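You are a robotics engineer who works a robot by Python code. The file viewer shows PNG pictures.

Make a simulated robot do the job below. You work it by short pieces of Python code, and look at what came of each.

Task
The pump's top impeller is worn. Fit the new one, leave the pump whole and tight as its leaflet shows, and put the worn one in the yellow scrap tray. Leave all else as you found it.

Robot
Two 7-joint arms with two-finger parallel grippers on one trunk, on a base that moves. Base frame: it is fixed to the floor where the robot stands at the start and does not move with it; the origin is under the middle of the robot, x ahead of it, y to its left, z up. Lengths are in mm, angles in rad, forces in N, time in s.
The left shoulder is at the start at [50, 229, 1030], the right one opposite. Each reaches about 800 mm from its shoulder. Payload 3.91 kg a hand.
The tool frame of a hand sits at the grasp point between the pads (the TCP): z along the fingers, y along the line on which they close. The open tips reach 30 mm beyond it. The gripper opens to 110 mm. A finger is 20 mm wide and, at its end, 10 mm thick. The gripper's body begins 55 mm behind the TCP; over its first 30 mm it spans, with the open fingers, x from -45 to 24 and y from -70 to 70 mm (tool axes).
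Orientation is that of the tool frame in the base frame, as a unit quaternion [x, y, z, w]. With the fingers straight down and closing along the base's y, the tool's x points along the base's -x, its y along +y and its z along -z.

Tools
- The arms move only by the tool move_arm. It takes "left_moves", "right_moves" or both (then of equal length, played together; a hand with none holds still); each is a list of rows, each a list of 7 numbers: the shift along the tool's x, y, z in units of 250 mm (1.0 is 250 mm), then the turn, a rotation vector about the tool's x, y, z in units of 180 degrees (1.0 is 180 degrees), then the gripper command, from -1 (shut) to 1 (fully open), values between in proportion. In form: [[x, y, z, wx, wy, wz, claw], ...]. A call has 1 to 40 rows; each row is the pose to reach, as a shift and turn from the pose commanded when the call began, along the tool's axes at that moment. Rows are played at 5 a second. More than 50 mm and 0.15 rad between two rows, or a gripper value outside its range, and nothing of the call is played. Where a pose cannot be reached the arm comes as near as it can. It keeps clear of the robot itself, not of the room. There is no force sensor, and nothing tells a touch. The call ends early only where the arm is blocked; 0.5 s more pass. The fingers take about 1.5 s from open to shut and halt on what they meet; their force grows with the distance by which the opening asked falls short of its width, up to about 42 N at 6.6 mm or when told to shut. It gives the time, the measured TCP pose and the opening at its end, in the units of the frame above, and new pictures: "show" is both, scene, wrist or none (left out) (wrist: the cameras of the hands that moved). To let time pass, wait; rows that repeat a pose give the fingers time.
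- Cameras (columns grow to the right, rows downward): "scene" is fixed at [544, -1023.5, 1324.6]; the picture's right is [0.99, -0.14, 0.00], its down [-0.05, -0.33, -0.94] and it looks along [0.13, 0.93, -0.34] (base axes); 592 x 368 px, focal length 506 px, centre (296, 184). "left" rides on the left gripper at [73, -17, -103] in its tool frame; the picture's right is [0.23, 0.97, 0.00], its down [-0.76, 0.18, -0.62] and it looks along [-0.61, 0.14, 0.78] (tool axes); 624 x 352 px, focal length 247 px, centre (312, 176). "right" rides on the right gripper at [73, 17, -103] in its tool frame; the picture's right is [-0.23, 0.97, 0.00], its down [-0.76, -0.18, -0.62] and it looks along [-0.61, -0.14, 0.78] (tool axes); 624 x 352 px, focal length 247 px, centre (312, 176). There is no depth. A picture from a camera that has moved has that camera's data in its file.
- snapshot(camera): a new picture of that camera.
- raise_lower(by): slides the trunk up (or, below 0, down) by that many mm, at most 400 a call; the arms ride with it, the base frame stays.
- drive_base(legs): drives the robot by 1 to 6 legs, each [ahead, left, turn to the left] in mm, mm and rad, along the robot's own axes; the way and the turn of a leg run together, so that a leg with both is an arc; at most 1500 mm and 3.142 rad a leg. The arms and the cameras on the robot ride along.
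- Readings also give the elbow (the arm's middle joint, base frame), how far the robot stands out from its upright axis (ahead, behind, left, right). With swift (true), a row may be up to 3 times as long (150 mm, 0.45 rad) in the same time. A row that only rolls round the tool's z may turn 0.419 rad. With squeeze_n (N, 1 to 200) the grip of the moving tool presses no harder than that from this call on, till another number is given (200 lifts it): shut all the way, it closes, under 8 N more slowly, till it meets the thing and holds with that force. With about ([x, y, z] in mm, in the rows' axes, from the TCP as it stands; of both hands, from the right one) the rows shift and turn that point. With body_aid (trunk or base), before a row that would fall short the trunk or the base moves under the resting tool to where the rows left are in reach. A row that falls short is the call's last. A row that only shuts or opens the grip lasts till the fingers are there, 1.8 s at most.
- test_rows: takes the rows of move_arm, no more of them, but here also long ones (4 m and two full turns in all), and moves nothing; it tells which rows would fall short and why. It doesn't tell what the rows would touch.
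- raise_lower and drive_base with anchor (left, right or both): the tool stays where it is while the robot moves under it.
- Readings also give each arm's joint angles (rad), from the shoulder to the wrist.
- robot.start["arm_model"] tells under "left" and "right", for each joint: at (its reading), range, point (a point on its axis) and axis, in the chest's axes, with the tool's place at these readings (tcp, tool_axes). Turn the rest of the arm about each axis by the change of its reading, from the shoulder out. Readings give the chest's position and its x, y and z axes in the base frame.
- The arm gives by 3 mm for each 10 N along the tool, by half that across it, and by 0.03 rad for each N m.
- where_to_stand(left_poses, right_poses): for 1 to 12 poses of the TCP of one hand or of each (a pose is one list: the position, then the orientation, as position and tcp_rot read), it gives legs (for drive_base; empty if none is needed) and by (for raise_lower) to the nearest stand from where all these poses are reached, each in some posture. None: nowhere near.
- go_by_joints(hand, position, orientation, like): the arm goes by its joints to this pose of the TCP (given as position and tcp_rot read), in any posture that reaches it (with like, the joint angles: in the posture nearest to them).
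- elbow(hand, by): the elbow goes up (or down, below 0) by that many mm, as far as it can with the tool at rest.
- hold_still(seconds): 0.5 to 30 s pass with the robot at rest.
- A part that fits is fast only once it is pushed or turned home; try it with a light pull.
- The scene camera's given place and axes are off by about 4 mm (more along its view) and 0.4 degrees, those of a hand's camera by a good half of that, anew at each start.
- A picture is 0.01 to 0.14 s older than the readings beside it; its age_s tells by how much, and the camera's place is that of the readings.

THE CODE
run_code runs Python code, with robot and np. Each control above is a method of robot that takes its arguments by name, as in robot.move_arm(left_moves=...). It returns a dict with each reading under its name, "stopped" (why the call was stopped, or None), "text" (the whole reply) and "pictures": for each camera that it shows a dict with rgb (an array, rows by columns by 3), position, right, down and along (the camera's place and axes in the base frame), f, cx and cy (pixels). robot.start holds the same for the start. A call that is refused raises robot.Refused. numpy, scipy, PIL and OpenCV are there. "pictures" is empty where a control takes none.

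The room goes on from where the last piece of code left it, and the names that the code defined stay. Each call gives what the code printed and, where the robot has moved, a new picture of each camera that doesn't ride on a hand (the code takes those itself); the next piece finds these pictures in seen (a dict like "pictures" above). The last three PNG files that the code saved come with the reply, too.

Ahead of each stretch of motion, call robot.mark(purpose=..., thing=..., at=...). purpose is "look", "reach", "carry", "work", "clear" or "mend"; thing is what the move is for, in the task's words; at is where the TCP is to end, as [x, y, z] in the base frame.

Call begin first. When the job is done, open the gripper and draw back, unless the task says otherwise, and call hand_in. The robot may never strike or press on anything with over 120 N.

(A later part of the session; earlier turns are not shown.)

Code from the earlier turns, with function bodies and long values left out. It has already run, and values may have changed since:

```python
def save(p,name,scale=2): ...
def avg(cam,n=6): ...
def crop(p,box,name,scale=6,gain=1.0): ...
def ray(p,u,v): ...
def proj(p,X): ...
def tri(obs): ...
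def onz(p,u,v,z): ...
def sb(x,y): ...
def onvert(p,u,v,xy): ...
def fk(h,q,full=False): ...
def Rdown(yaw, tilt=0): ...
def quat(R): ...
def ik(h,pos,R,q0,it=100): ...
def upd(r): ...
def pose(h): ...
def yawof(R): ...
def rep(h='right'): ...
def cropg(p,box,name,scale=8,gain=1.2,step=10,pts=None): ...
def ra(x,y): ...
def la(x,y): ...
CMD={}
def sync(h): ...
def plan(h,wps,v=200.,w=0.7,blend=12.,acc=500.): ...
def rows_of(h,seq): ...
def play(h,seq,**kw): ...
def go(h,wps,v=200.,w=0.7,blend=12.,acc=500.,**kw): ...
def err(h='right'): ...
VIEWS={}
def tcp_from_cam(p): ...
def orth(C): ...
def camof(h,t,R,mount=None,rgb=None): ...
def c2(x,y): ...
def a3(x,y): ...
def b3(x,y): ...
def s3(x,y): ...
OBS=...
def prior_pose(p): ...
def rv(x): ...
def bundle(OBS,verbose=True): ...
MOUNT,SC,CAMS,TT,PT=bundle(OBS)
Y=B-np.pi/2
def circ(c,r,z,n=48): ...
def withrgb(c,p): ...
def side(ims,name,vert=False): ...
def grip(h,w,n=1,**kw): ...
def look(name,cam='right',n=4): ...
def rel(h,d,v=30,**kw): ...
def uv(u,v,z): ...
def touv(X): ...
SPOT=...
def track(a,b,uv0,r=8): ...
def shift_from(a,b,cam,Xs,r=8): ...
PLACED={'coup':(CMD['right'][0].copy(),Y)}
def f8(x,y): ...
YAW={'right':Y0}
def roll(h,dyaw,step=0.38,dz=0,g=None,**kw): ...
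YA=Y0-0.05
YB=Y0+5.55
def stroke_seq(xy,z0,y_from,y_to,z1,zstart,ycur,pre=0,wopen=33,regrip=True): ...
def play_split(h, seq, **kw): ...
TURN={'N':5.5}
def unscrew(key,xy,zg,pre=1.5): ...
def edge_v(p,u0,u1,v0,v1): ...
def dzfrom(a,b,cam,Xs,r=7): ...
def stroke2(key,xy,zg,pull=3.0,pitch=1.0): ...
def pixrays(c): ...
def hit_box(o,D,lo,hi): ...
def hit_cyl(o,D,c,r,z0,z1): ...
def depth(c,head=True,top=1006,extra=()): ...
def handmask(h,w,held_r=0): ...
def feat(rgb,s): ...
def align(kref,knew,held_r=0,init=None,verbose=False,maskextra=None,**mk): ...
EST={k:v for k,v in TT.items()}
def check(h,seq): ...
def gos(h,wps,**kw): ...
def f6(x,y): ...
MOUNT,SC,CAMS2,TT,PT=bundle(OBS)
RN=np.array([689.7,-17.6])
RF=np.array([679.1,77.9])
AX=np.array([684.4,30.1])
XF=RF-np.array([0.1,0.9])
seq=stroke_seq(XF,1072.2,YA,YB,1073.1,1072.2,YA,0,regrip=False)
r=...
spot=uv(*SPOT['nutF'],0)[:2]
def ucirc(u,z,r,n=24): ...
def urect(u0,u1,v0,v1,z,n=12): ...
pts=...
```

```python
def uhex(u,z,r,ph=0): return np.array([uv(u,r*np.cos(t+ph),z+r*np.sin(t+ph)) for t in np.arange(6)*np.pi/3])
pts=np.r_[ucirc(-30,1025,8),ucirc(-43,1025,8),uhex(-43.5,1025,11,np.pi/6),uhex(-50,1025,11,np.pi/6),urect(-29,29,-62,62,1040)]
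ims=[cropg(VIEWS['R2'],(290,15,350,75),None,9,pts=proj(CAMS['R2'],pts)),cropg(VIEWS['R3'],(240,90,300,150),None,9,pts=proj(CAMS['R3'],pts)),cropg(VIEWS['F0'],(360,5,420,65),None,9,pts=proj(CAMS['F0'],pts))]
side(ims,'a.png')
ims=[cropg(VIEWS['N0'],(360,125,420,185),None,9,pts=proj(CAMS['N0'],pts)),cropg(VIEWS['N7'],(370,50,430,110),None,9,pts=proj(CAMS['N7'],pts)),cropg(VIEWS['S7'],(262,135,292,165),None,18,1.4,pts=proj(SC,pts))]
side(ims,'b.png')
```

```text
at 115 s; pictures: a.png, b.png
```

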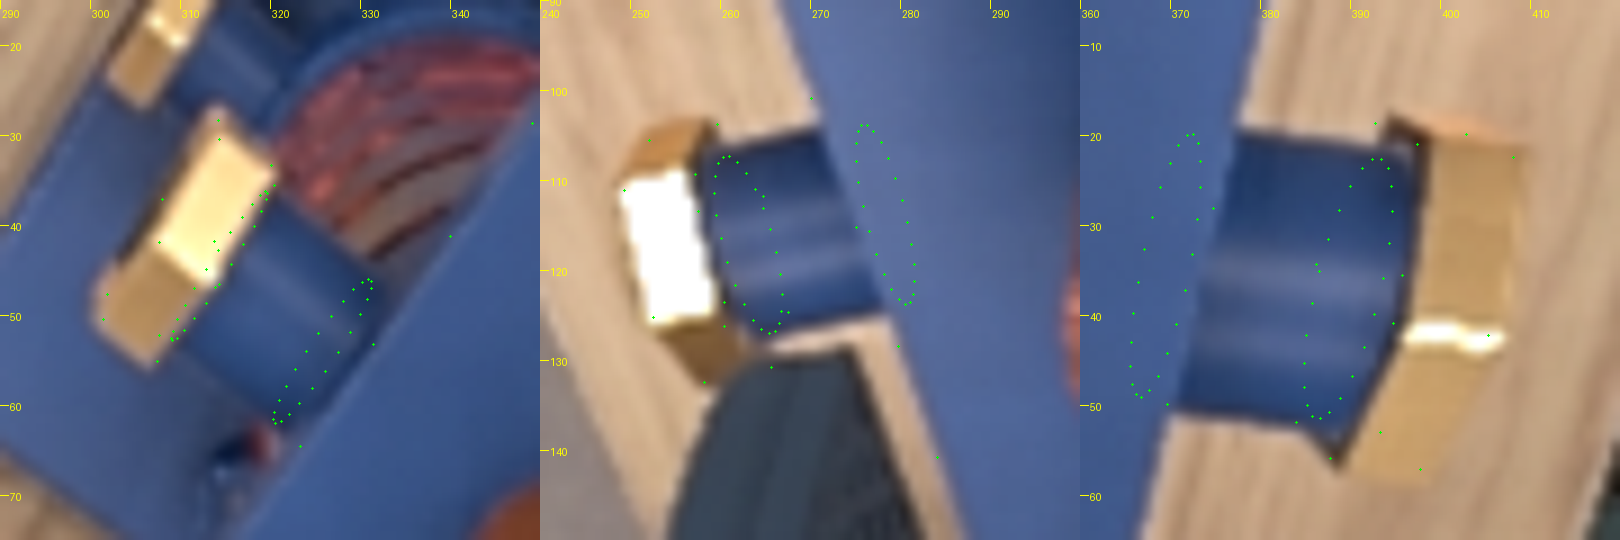

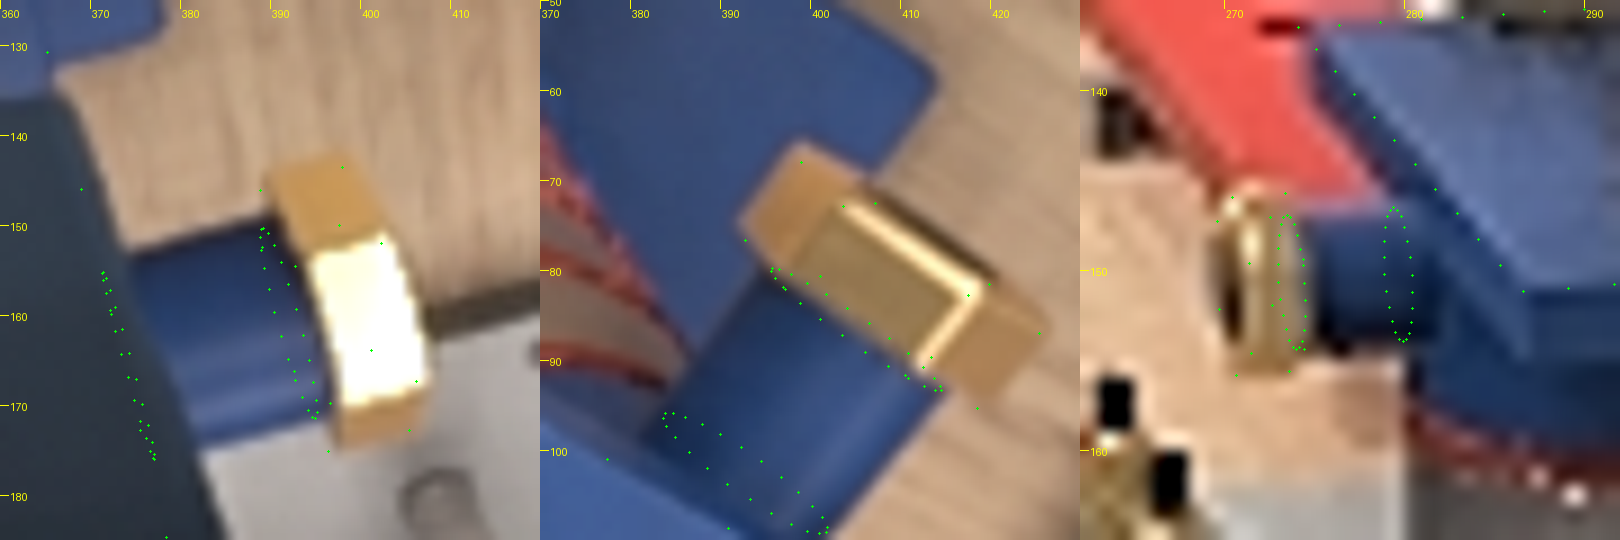

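```python
XP=AX-np.array([0.8,1.6])
robot.mark(purpose='reach',thing="pump's head",at=[*AX,1064.5])
gos('right',[((*spot,950),Y,37),(uv(-80,-190,1085),Y,50),(uv(-10,-50,1118),Y,63),((*XP,1098),Y,63)],v=200,blend=14);err()
a=look('H0')
align('R3','H0',maskextra=lambda q:(np.hypot(q[...,0],q[...,1]+8)>28)&(np.hypot(q[...,0],np.abs(q[...,1])-50)>22)&(q[...,1]>-140))
cropg(a,(200,0,450,220),'a.png',6,pts=proj(CAMS['H0'],np.r_[urect(-29,29,-62,62,1040),circ(RF,2,1055,12),circ(AX,2,1059,12),circ(RN,2,1055,12)]))
```

```text
meas-cmd [-0.2  0.9 -0.4] [0.0016, -0.0042, 0.0024] w 63.1 t 117.7
H0 est-cmd [0.05 0.64 0.2 ] rot mrad [ 0.42 -2.48  1.49] w 63.1
H0 vs R3 shift [ -0.85  -4.72 -13.42] | pos [ 684.01   30.51 1098.56] -cmd [0.41 2.01 0.56] rot-cmd [-0.97 -1.9   1.46] rms 0.061
at 118 s; pictures: scene, a.png
```

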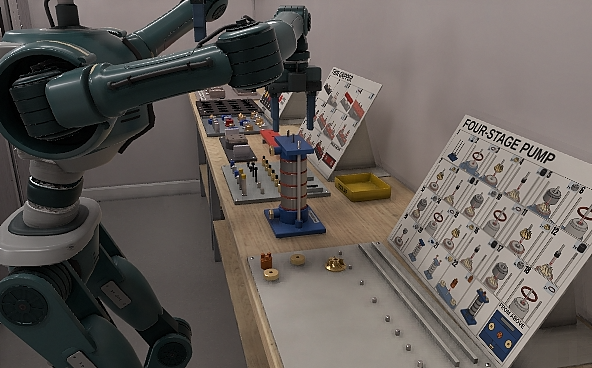

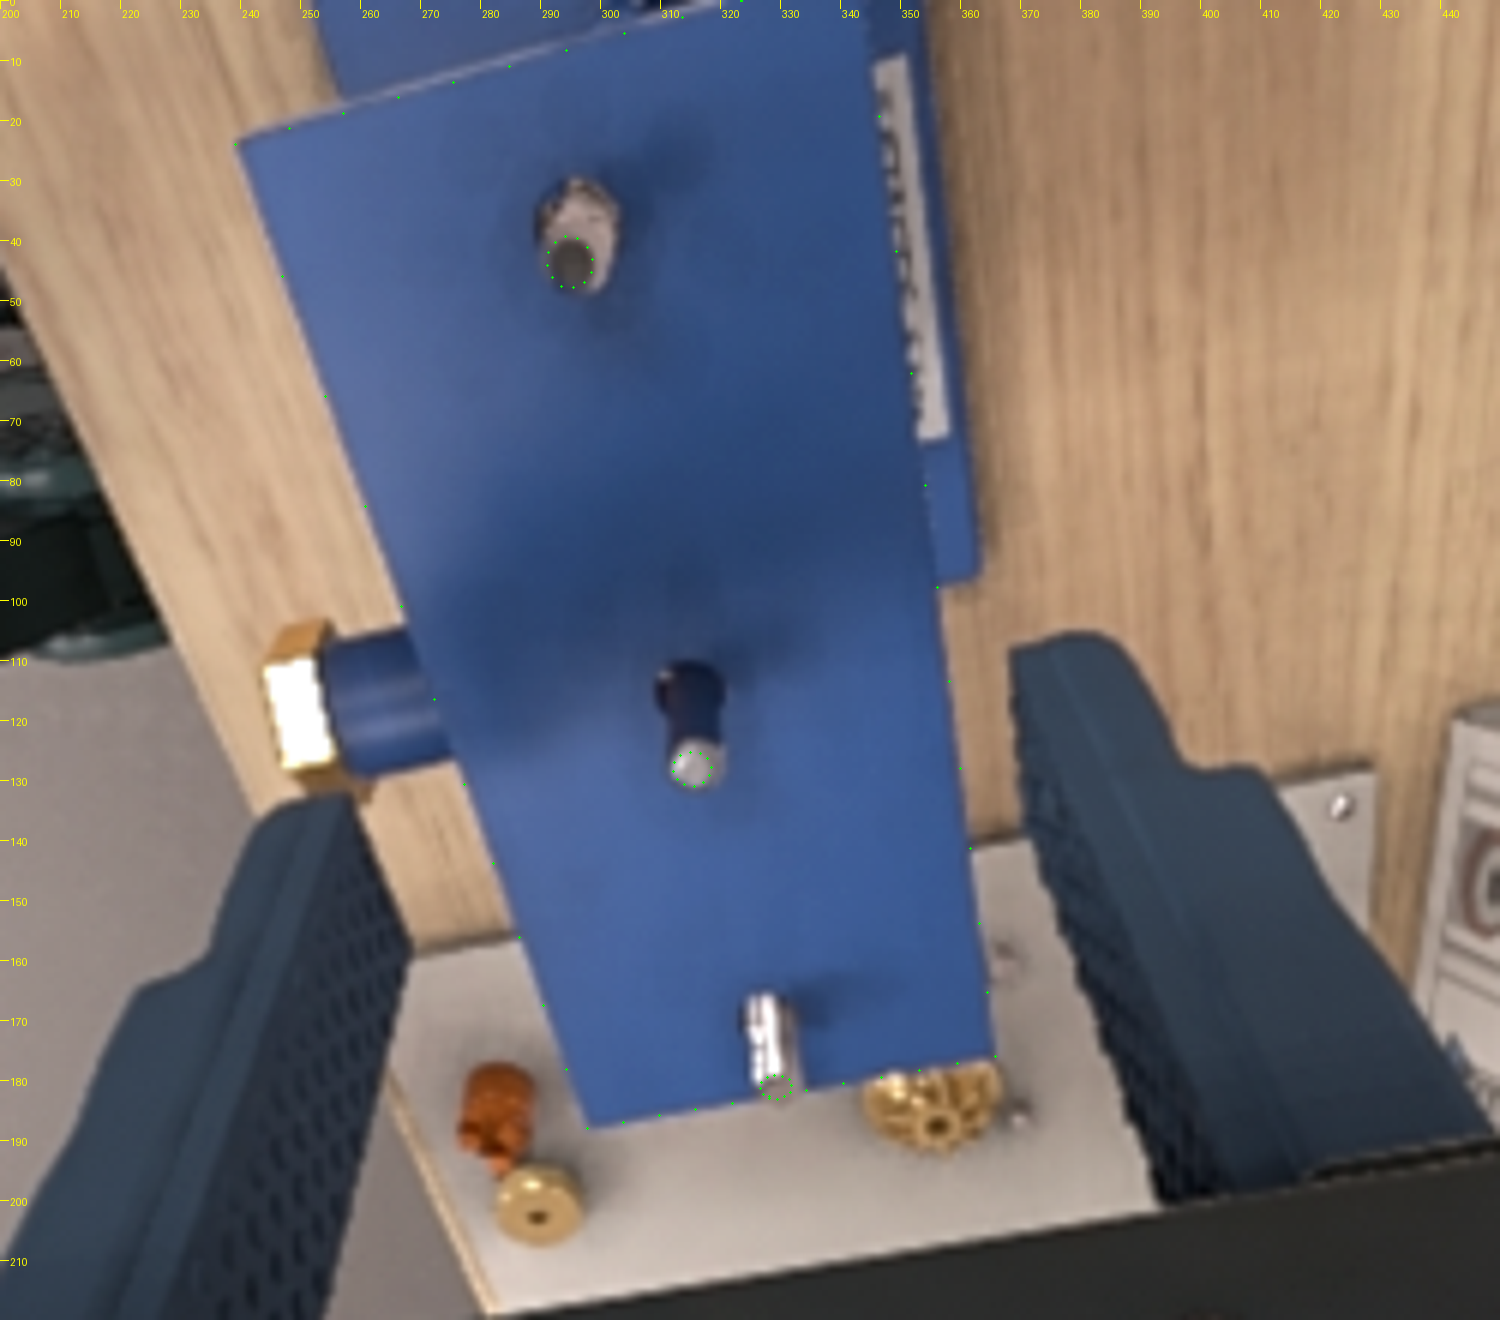

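```python
XP=np.array([684.0,28.3])
gos('right',[((*XP,1064),Y,63)],v=50);err()
look('H1');align('H0','H1')
grip('right',0);err()
look('H2');align('H1','H2');Sx=look('SH2','scene')
side([cropg(VIEWS[k_],(200,0,420,220),None,3,1.2) for k_ in ['H1','H2']]+[cropg(Sx,(262,115,322,180),None,10,1.4)],'a.png')
```

```text
meas-cmd [-0.4  0.4  1.6] [0.0016, -0.0042, 0.0024] w 63.1 t 118.8
H1 est-cmd [ 0.17 -0.04  0.92] rot mrad [ 0.59 -2.54  1.22] w 63.1
H1 vs H0 shift [  0.85  -1.23 -33.05] | pos [ 684.86   29.28 1065.5 ] -cmd [0.86 0.98 1.5 ] rot-cmd [ 1.76  0.66 -0.35] rms 0.125
  meas-cmd [-0.5  0.4  1.8] [0.0016, -0.0042, -0.0005] w 57.8 t 119.8
H2 est-cmd [ 0.11 -0.03  1.04] rot mrad [ 0.68 -2.72  0.11] w 57.8
H2 vs H1 shift [-0.26 -0.    0.24] | pos [ 684.6    29.27 1065.74] -cmd [0.6  0.97 1.74] rot-cmd [ 1.82 -0.07 -0.62] rms 0.033
at 120 s; pictures: scene, a.png
```

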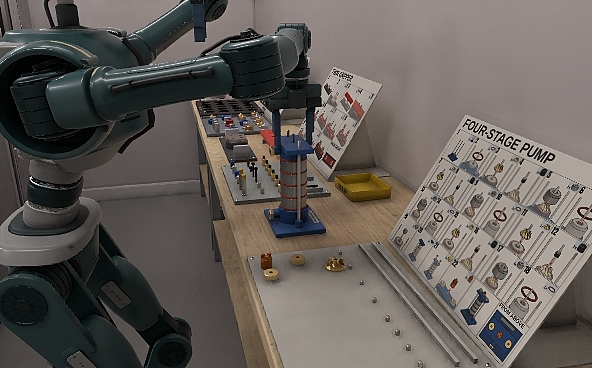

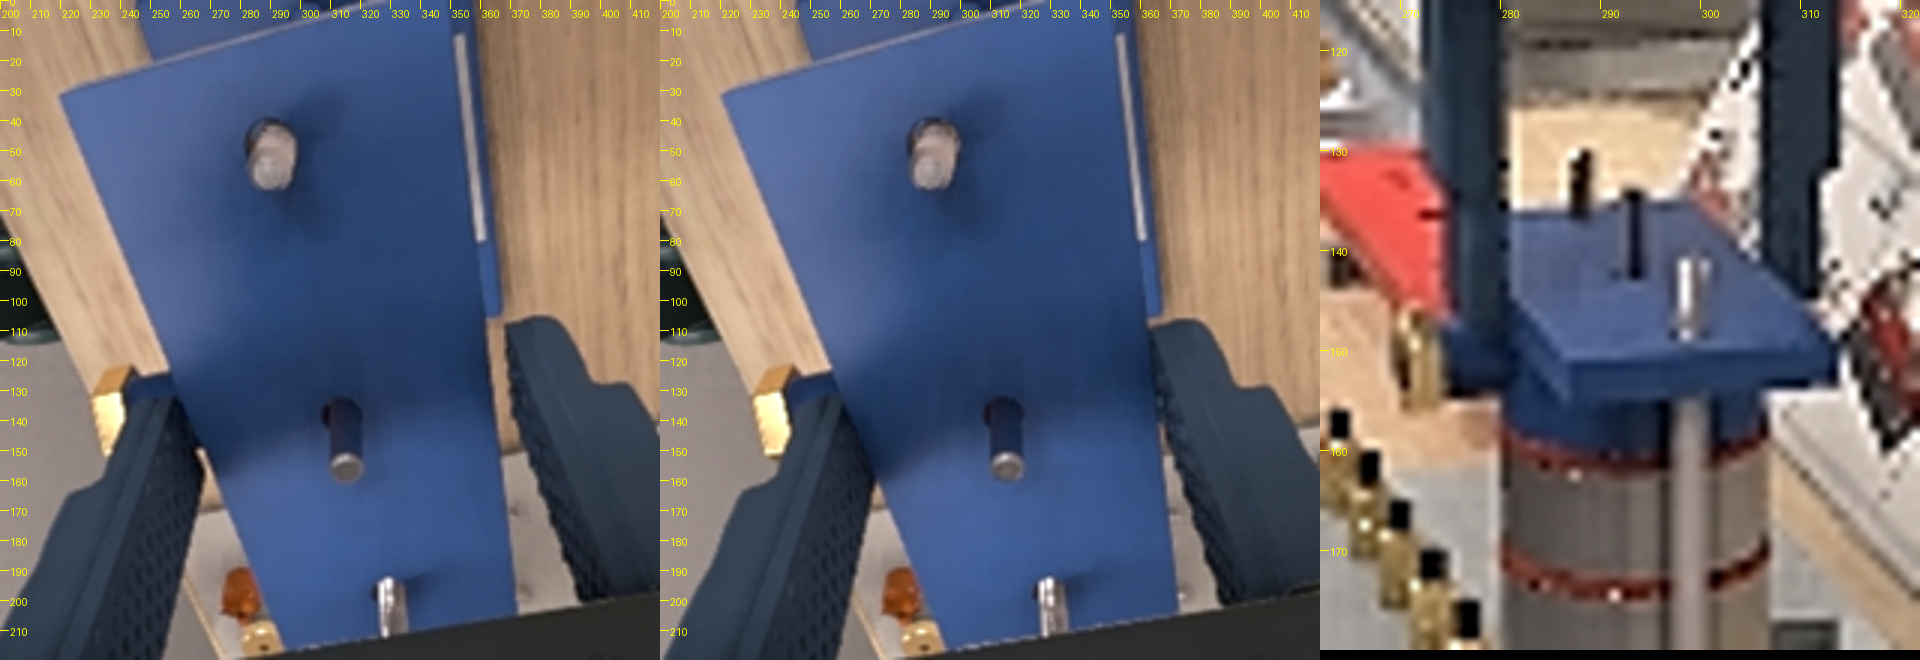

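```python
robot.mark(purpose='work',thing="pump's head",at=[*AX,1125])
gos('right',[((*XP,1072),Y)],v=15);err()
look('H3');Sx=look('SH3','scene')
nothead=lambda q:(q[...,2]<870)
align('H2','H3',maskextra=nothead)
side([cropg(VIEWS[k_],(200,0,420,220),None,3,1.2) for k_ in ['H2','H3']]+[cropg(Sx,(262,115,322,180),None,10,1.4)],'a.png')
```

```text
meas-cmd [ 0.2 -0.3 -0.7] [0.0016, -0.0042, -0.0005] w 57.8 t 120.7
H3 est-cmd [ 0.25 -0.11 -0.78] rot mrad [ 1.11 -2.33  0.26] w 57.8
H3 vs H2 shift [-0.49  0.79  4.61] | pos [ 684.11   30.06 1070.35] -cmd [ 0.11  1.76 -1.65] rot-cmd [-1.83 -0.12 -0.12] rms 0.030
at 121 s; pictures: scene, a.png
```

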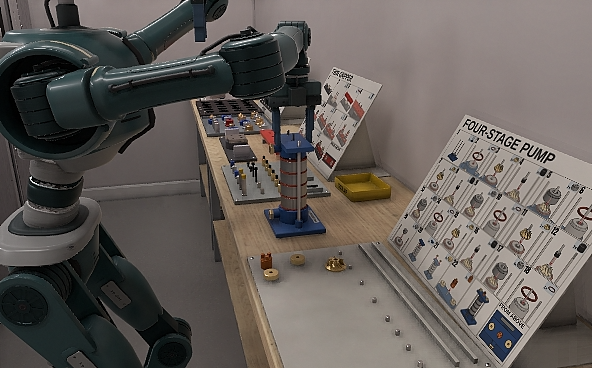

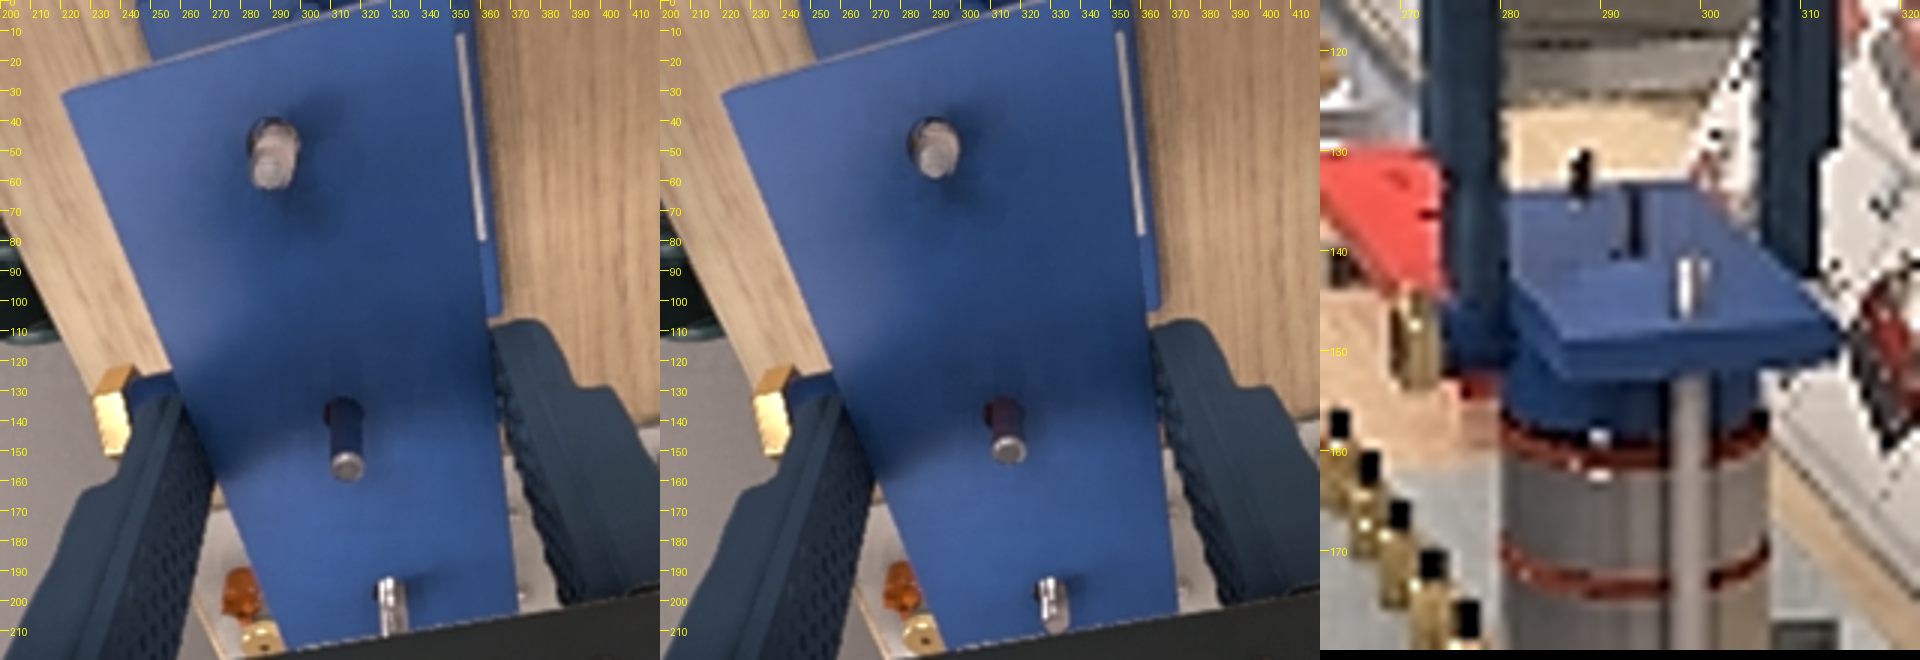

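```python
gos('right',[((*XP,1128),Y)],v=35);err()
look('H4');Sx=look('SH4','scene')
side([cropg(VIEWS[k_],(200,0,420,220),None,4,1.2) for k_ in ['H4']]+[cropg(Sx,(262,100,322,180),None,12,1.4)],'a.png')
```

```text
meas-cmd [0.7 0.4 0.2] [0.0016, -0.0042, -0.0005] w 57.8 t 122.8
H4 est-cmd [ 0.36 -0.12  0.05] rot mrad [ 1.08 -2.51  0.08] w 57.8
at 123 s; pictures: scene, a.png
```

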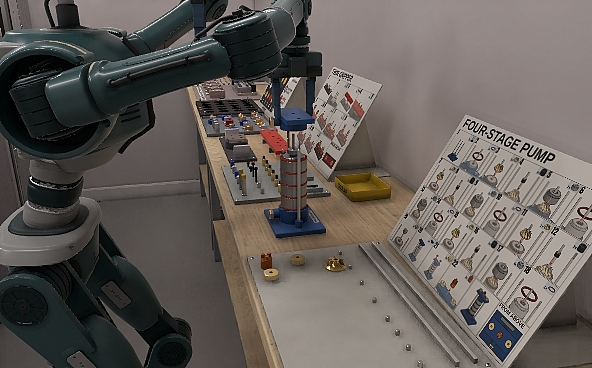

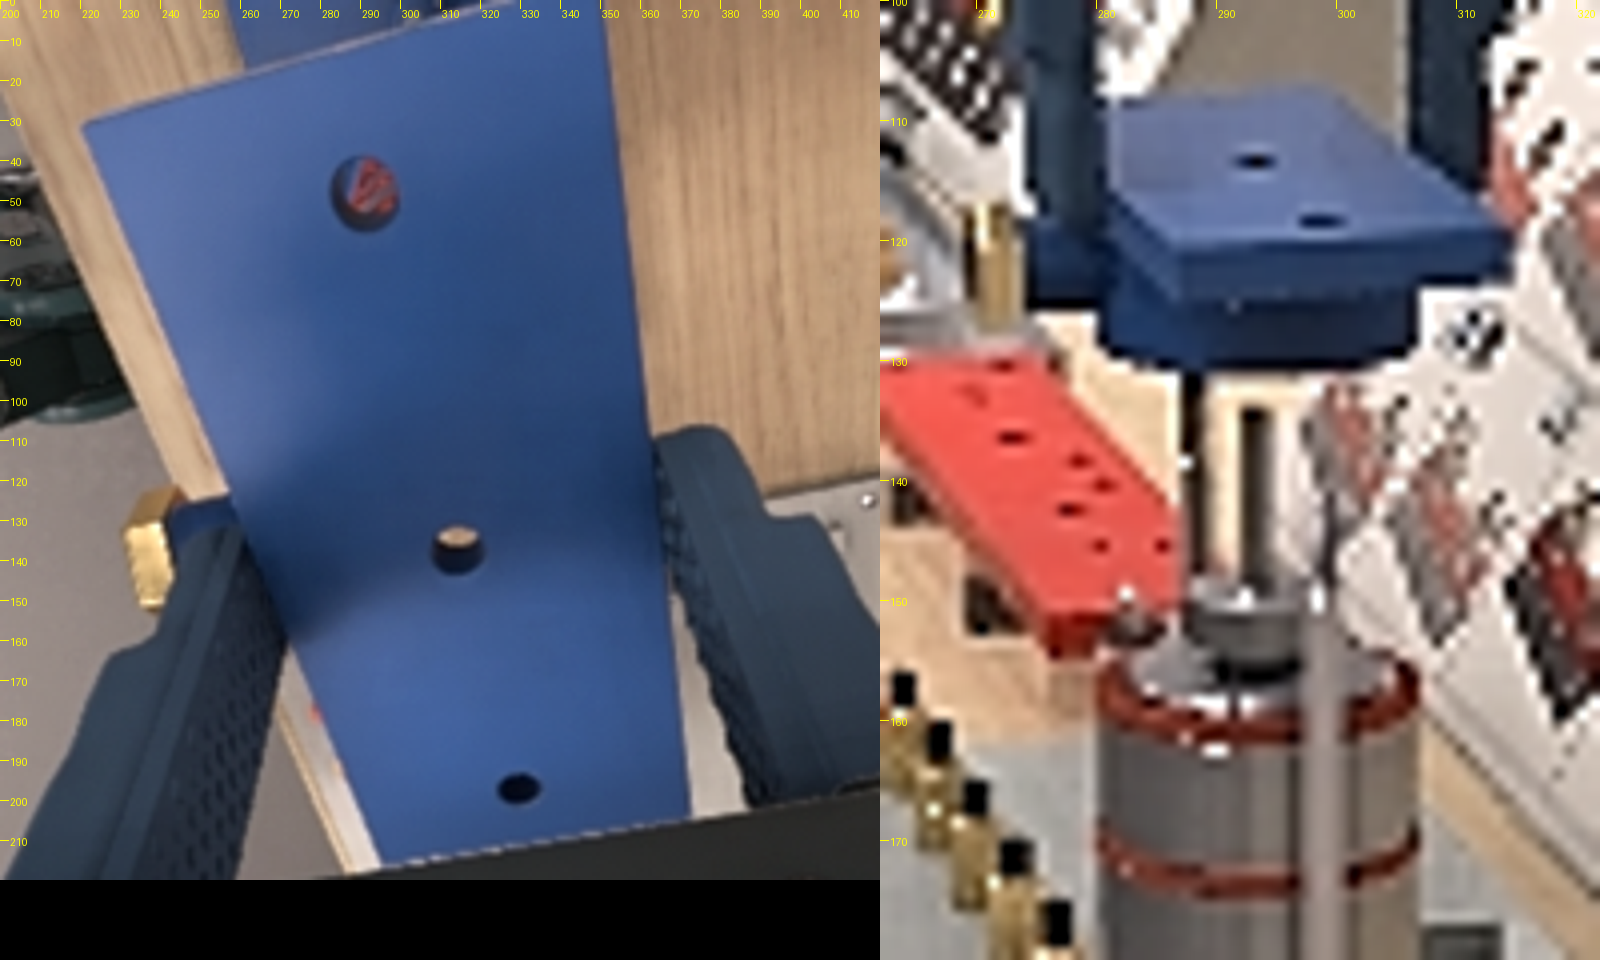

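```python
spot=uv(*SPOT['head'],0)[:2]
robot.mark(purpose='carry',thing="pump's head",at=[*spot,914])
gos('right',[(uv(-15,-150,1135),Y),((*spot,1010),Y),((*spot,926),Y)],v=180,acc=300,blend=25);err();rep()
a=look('H5');Sx=look('SH5','scene');save(a,'a.png')
cropg(Sx,(225,250,385,368),'b.png',7,1.3)
```

```text
meas-cmd [-0.42  1.04 -0.1 ] [0.003, -0.0027, 0.0024] w 57.8 t 127.3
right pos [ 679.1 -434.1  925.9] yaw -1.460 z [0.0027, 0.003, -1.0] w 57.8 q [ 1.49  1.28 -1.67  1.57 -1.59  1.39 -1.39] chest [234.7, 19.8, 1180.5] t 127.3 stop None
H5 est-cmd [0.04 0.71 0.05] rot mrad [ 1.19 -1.66  0.99] w 57.8
at 127 s; pictures: scene, a.png, b.png
```

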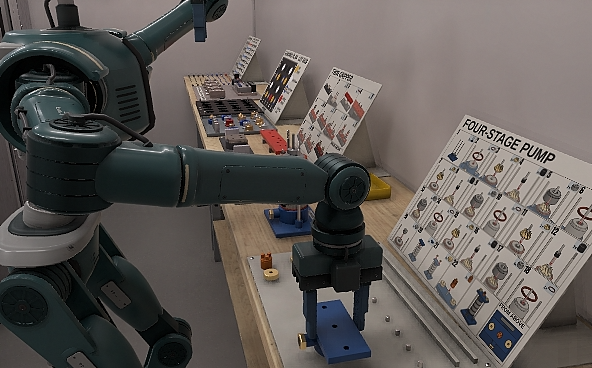

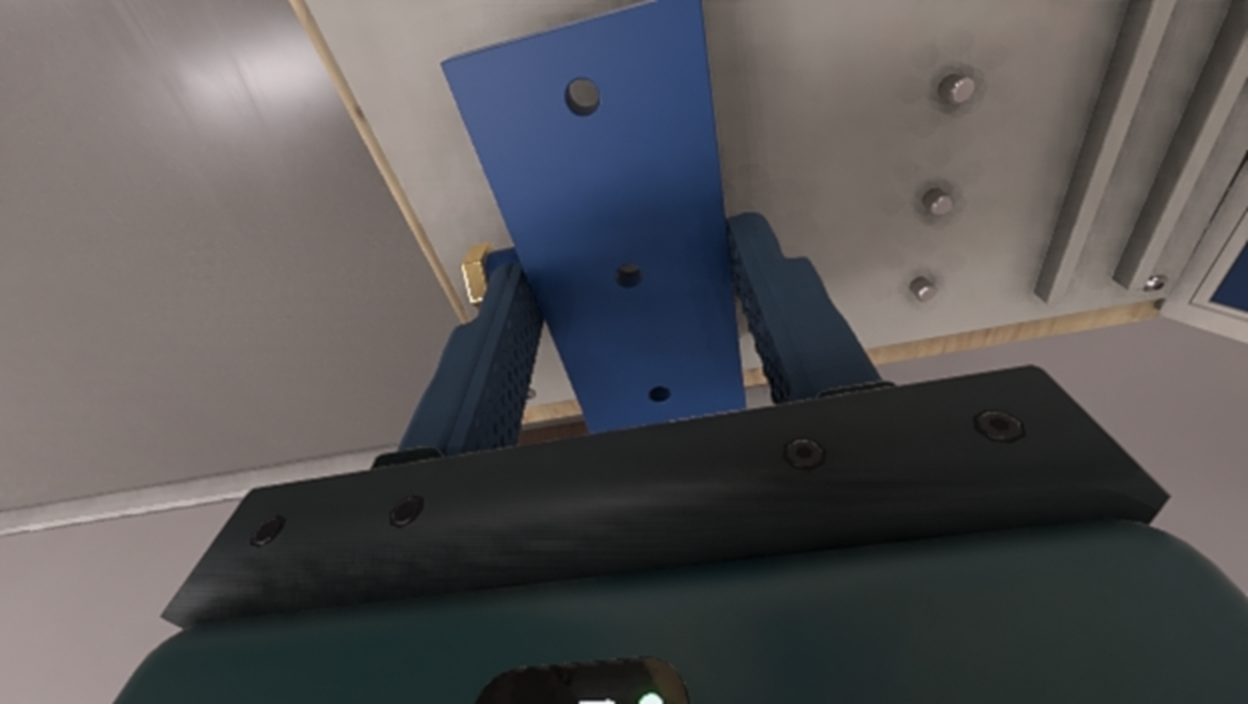

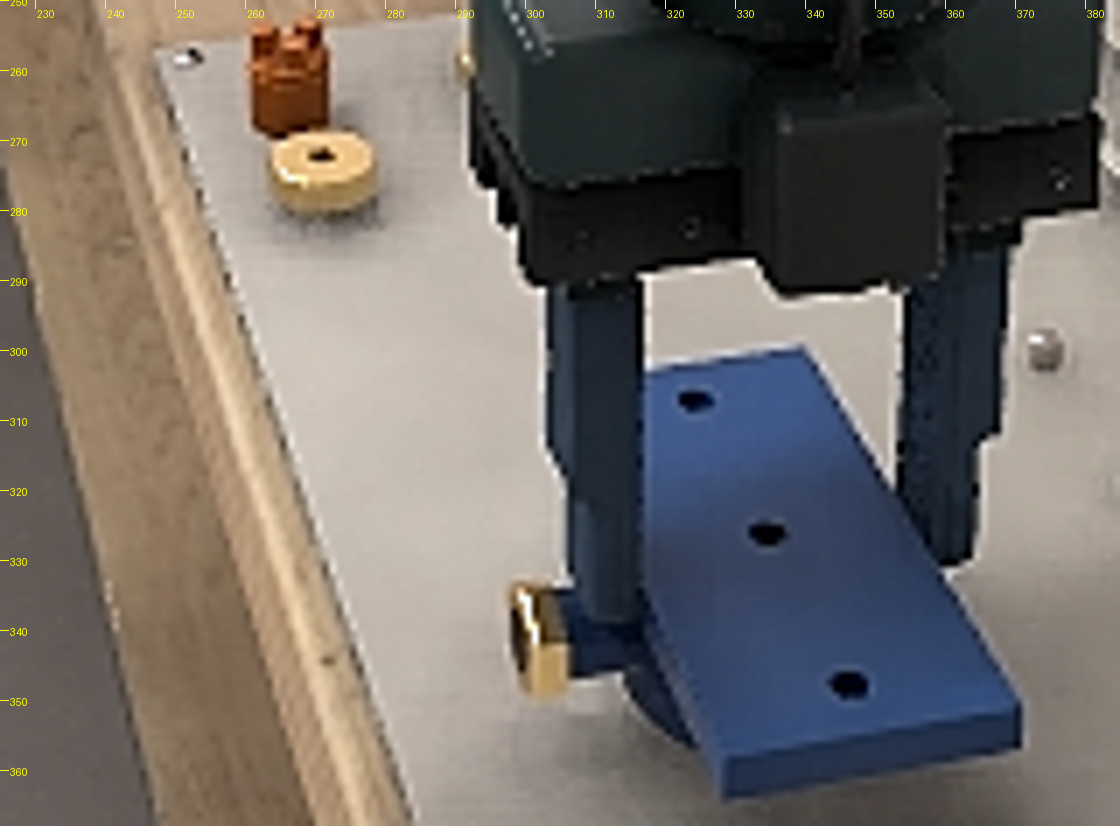

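```python
gos('right',[((*spot,913),Y)],v=20);err()
look('H6');EST['H5']=VIEWS['H5']['est']
align('H5','H6',head=False,maskextra=lambda q:(q[...,0]>0)&(q[...,1]>-535),extra=[((50,v),4,856,866) for v in(-411,-448,-485,-522)])
```

```text
meas-cmd [-1.52  1.74 -0.1 ] [0.0015, -0.0013, 0.0024] w 57.8 t 128.6
H6 est-cmd [-0.89  0.76  0.24] rot mrad [ 1.18 -1.07  1.35] w 57.8
H6 vs H5 shift [ -0.84   0.92 -12.59] | pos [ 678.71 -433.51  913.46] -cmd [-0.81  1.62  0.46] rot-cmd [-2.37  4.98  1.38] rms 0.034
at 129 s; pictures: scene
```

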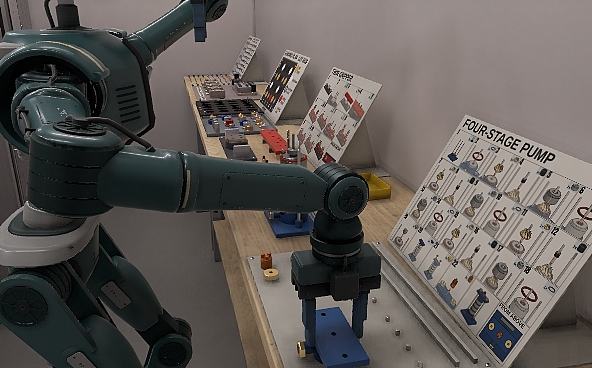

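```python
PLACED['head']=(CMD['right'][0].copy(),Y)
robot.mark(purpose='clear',thing="pump's head",at=[*spot,960])
grip('right',64);look('H7')
print(track(VIEWS['H6'],VIEWS['H7'],[(291,48),(314,137),(329,197),(480,50),(590,145)])-[(291,48),(314,137),(329,197),(480,50),(590,145)])
robot.mark(purpose='reach',thing="shaft nut",at=[*AX,1042])
gos('right',[((*spot,975),Y,64),(uv(-20,-170,1115),Y,45),(uv(0,-40,1118),Y,38),((*XP,1098),Y,38)],v=220,blend=14);err()
a=look('K0');Sx=look('SK0','scene')
align('H0','K0',maskextra=lambda q:(q[...,2]<865)&(q[...,1]>-140))
side([cropg(a,(230,0,400,200),None,5,1.2),cropg(Sx,(270,120,315,185),None,15,1.4)],'a.png')
```

```text
H7 est-cmd [-0.86  0.78  0.12] rot mrad [ 1.93 -1.48  0.29] w 64.1
[[-0.68 -0.22]
 [-0.65 -0.  ]
 [-0.4  -0.03]
 [-0.37  0.58]
 [-0.14  0.55]]
  meas-cmd [ 0.9 -0.9 -0.8] [0.0028, 0.0002, -0.0048] w 37.6 t 133.2
K0 est-cmd [ 0.29 -0.58 -0.05] rot mrad [ 2.61  0.31 -3.02] w 37.6
K0 vs H0 shift [ 0.51 -1.04  0.46] | pos [ 684.52   29.46 1099.02] -cmd [0.52 1.16 1.02] rot-cmd [ 1.58  3.89 -6.44] rms 0.045
at 133 s; pictures: scene, a.png
```

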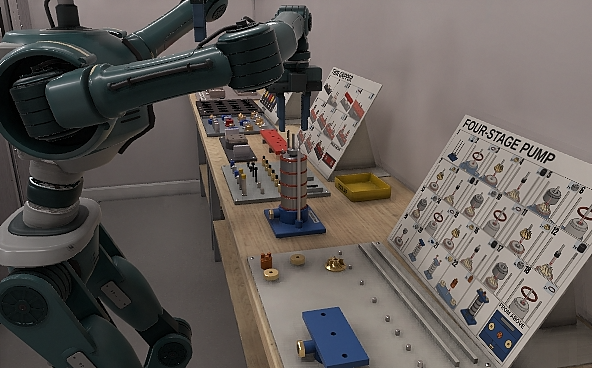

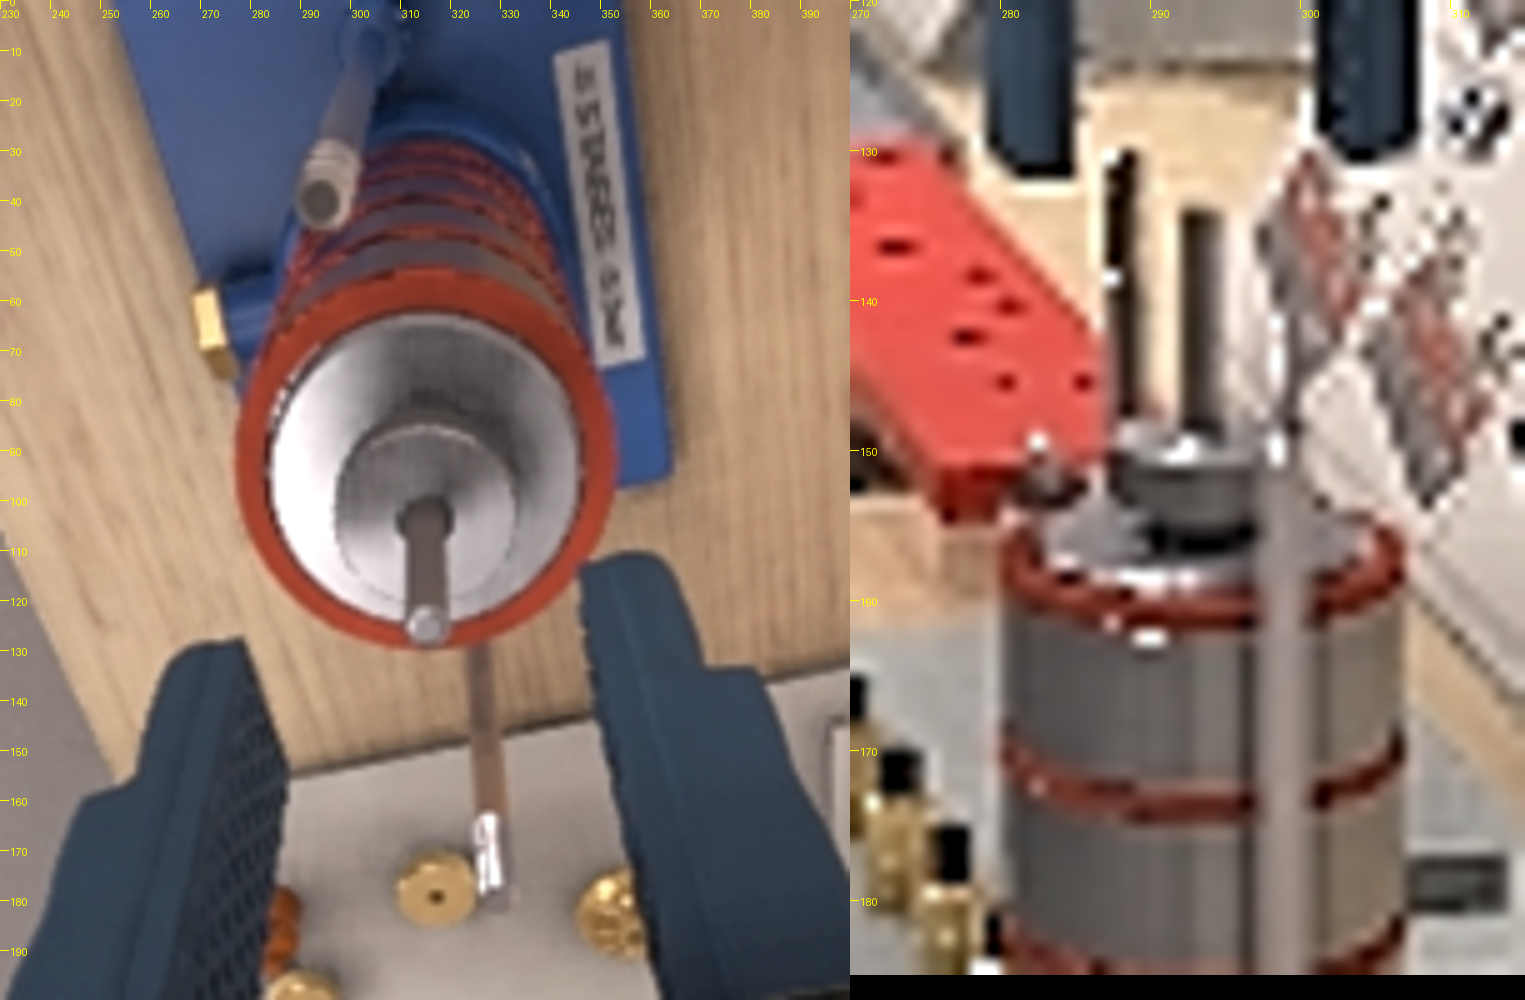

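```python
side([cropg(VIEWS['K0'],(430,110,560,215),None,7,1.1),cropg(VIEWS['R2'],(290,150,400,220),None,8,1.1)],'a.png')
pts=np.r_[circ(AX,13.7,1023),circ(AX,13.7,1014),circ(AX,29,1008),circ(AX,24,1009),circ(AX,2,1059,12),circ(RF,2,1055,12),circ(RN,2,1055,12)]
side([cropg(a,(270,25,360,190),None,7,1.2,pts=proj(CAMS['K0'],pts)),cropg(Sx,(275,125,312,180),None,21,1.4,pts=proj(SC,pts))],'b.png')
```

```text
at 133 s; pictures: a.png, b.png
```

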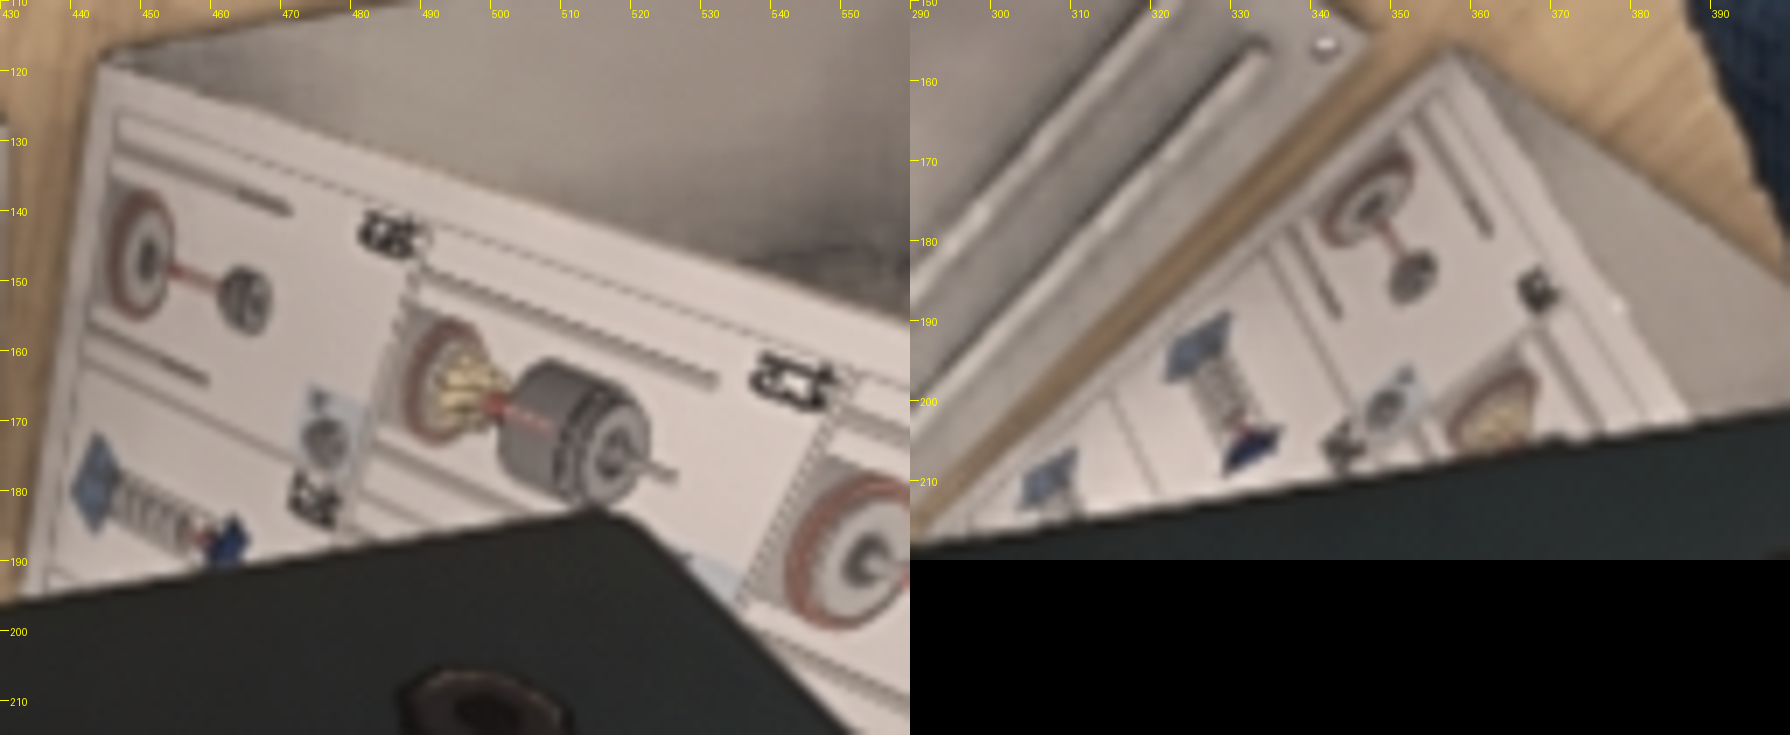

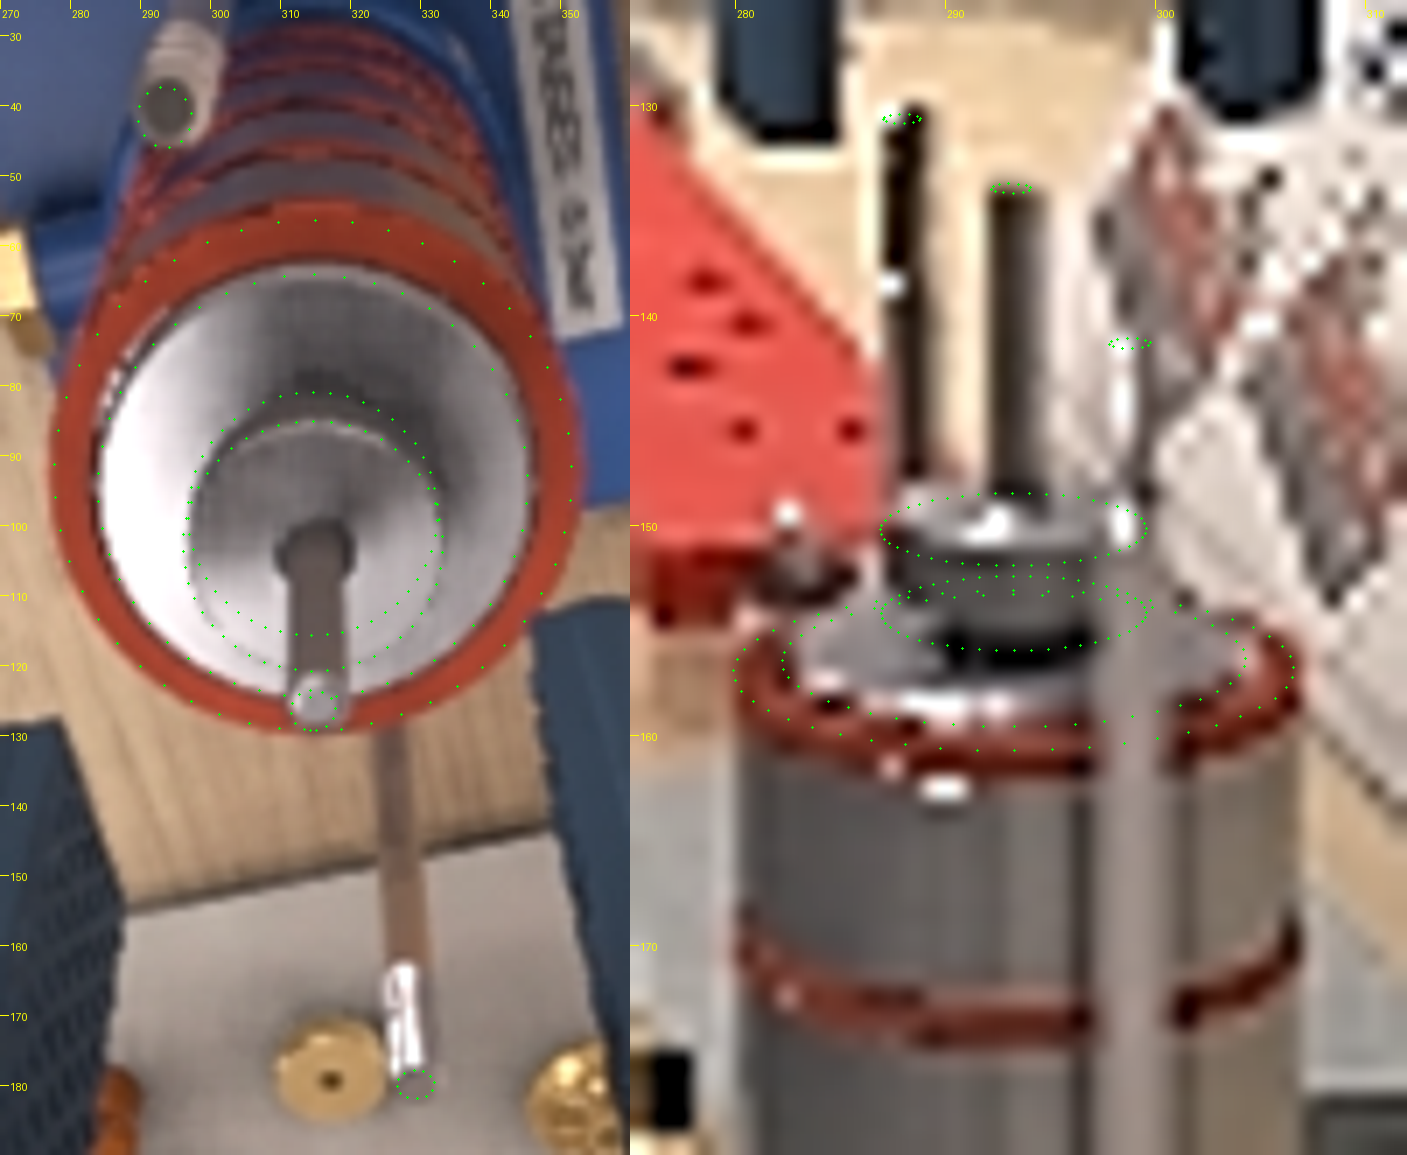

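```python
XS=AX-np.array([0.3,0.8]);ZS=1043.
p0=CMD['right'][0];n=9
seq=[(p0+(np.r_[XS,1062]-p0)*i/n,Rdown(Y+(YA-Y)*i/n),38-3*i/n) for i in range(1,n+1)]
try: play('right',seq)
except robot.Refused as e:
    print(e);YAW['right']=Y;roll('right',YA-Y,step=0.4)
YAW['right']=YA
gos('right',[((*XS,ZS),YA,35)],v=50);err()
look('K1')
grip('right',0);err();look('K2')
robot.mark(purpose='work',thing="shaft nut",at=[*AX,1048])
roll('right',0.3,step=0.075);err();look('K3')
side([cropg(VIEWS[k_],(250,60,380,220),None,4,1.2) for k_ in ['K1','K2','K3']],'a.png')
```

```text
row 1 steps farther than a row can; nothing moved
  meas-cmd [-1.7  0.7  0.2] [0.0028, -0.0001, 0.0023] w 35.0 t 137.5
K1 est-cmd [-0.72 -0.07  0.12] rot mrad [ 1.55 -0.53  1.58] w 35.0
  meas-cmd [-0.5 -0.4  1.5] [0.0028, -0.0001, 0.0009] w 25.3 t 138.1
K2 est-cmd [ 0.27 -0.45  1.06] rot mrad [ 0.93 -1.52  0.32] w 25.3
  meas-cmd [-0.4 -0.4  1.5] [0.0, 0.0, -0.0058] w 25.3 t 139.4
K3 est-cmd [-0.31 -0.16  0.92] rot mrad [ 0.23 -0.01 -3.88] w 25.3
at 139 s; pictures: scene, a.png
```

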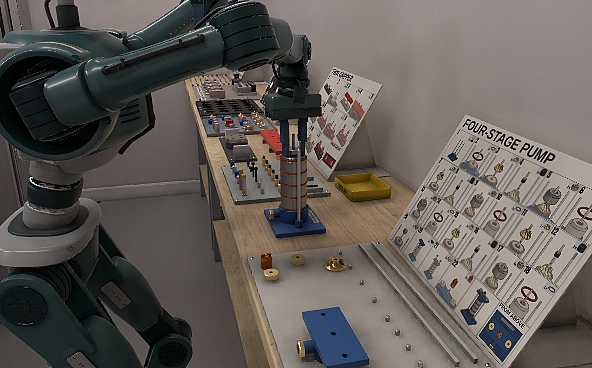

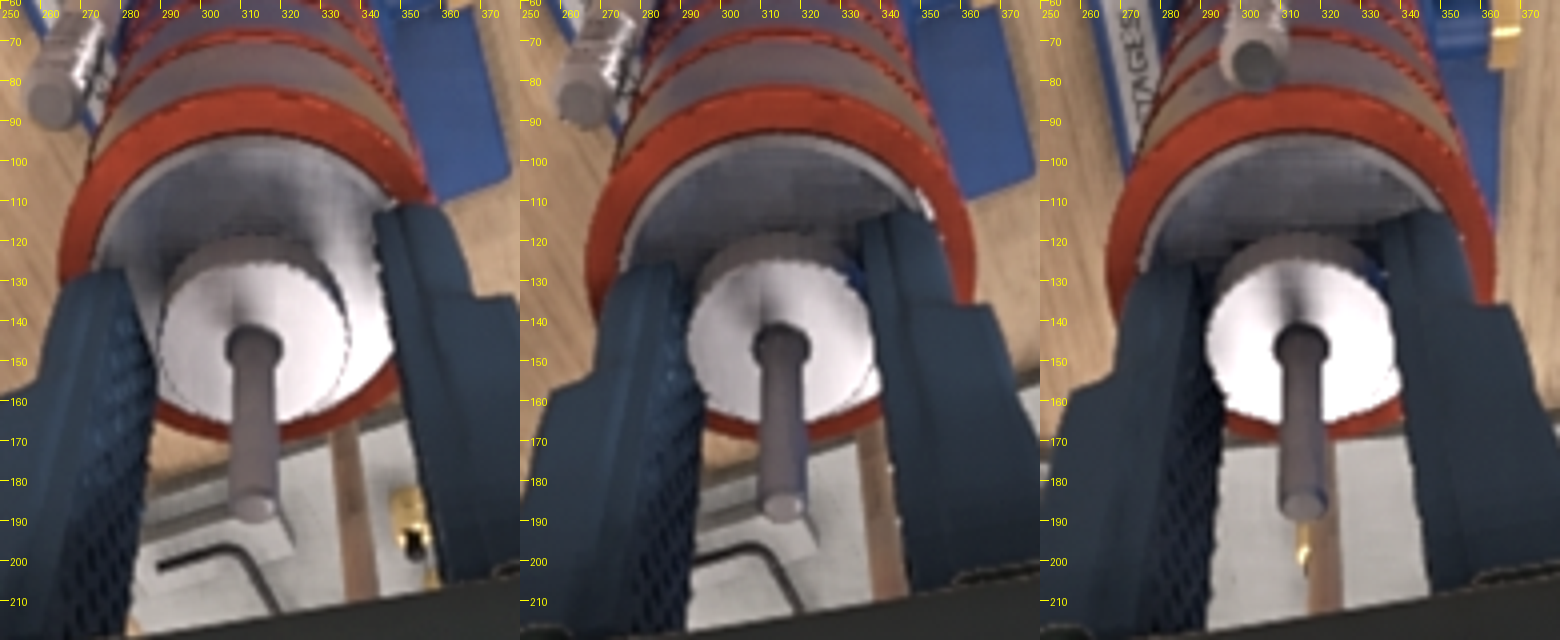

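```python
seq=stroke_seq(XS,ZS,YA+0.3,YB,ZS+0.9,ZS,YA+0.3,0,regrip=False)
for i,f in [(-3,.33),(-2,.66),(-1,1)]: seq[i]=(seq[i][0]+[0,0,3*f],seq[i][1],seq[i][2])
r=play('right',seq);YAW['right']=YB;TURN['S']=YB-YA;err()
look('K4')
side([cropg(VIEWS[k_],(280,105,350,205),None,8,1.1,step=5) for k_ in ['K2','K4']],'a.png')
```

```text
meas-cmd [-0.4  0.6 -1.7] [-0.001, -0.0026, 0.0015] w 25.2 t 142.7
K4 est-cmd [ 0.03  0.08 -1.37] rot mrad [ 0.02 -0.63  1.53] w 25.2
at 143 s; pictures: scene, a.png
```

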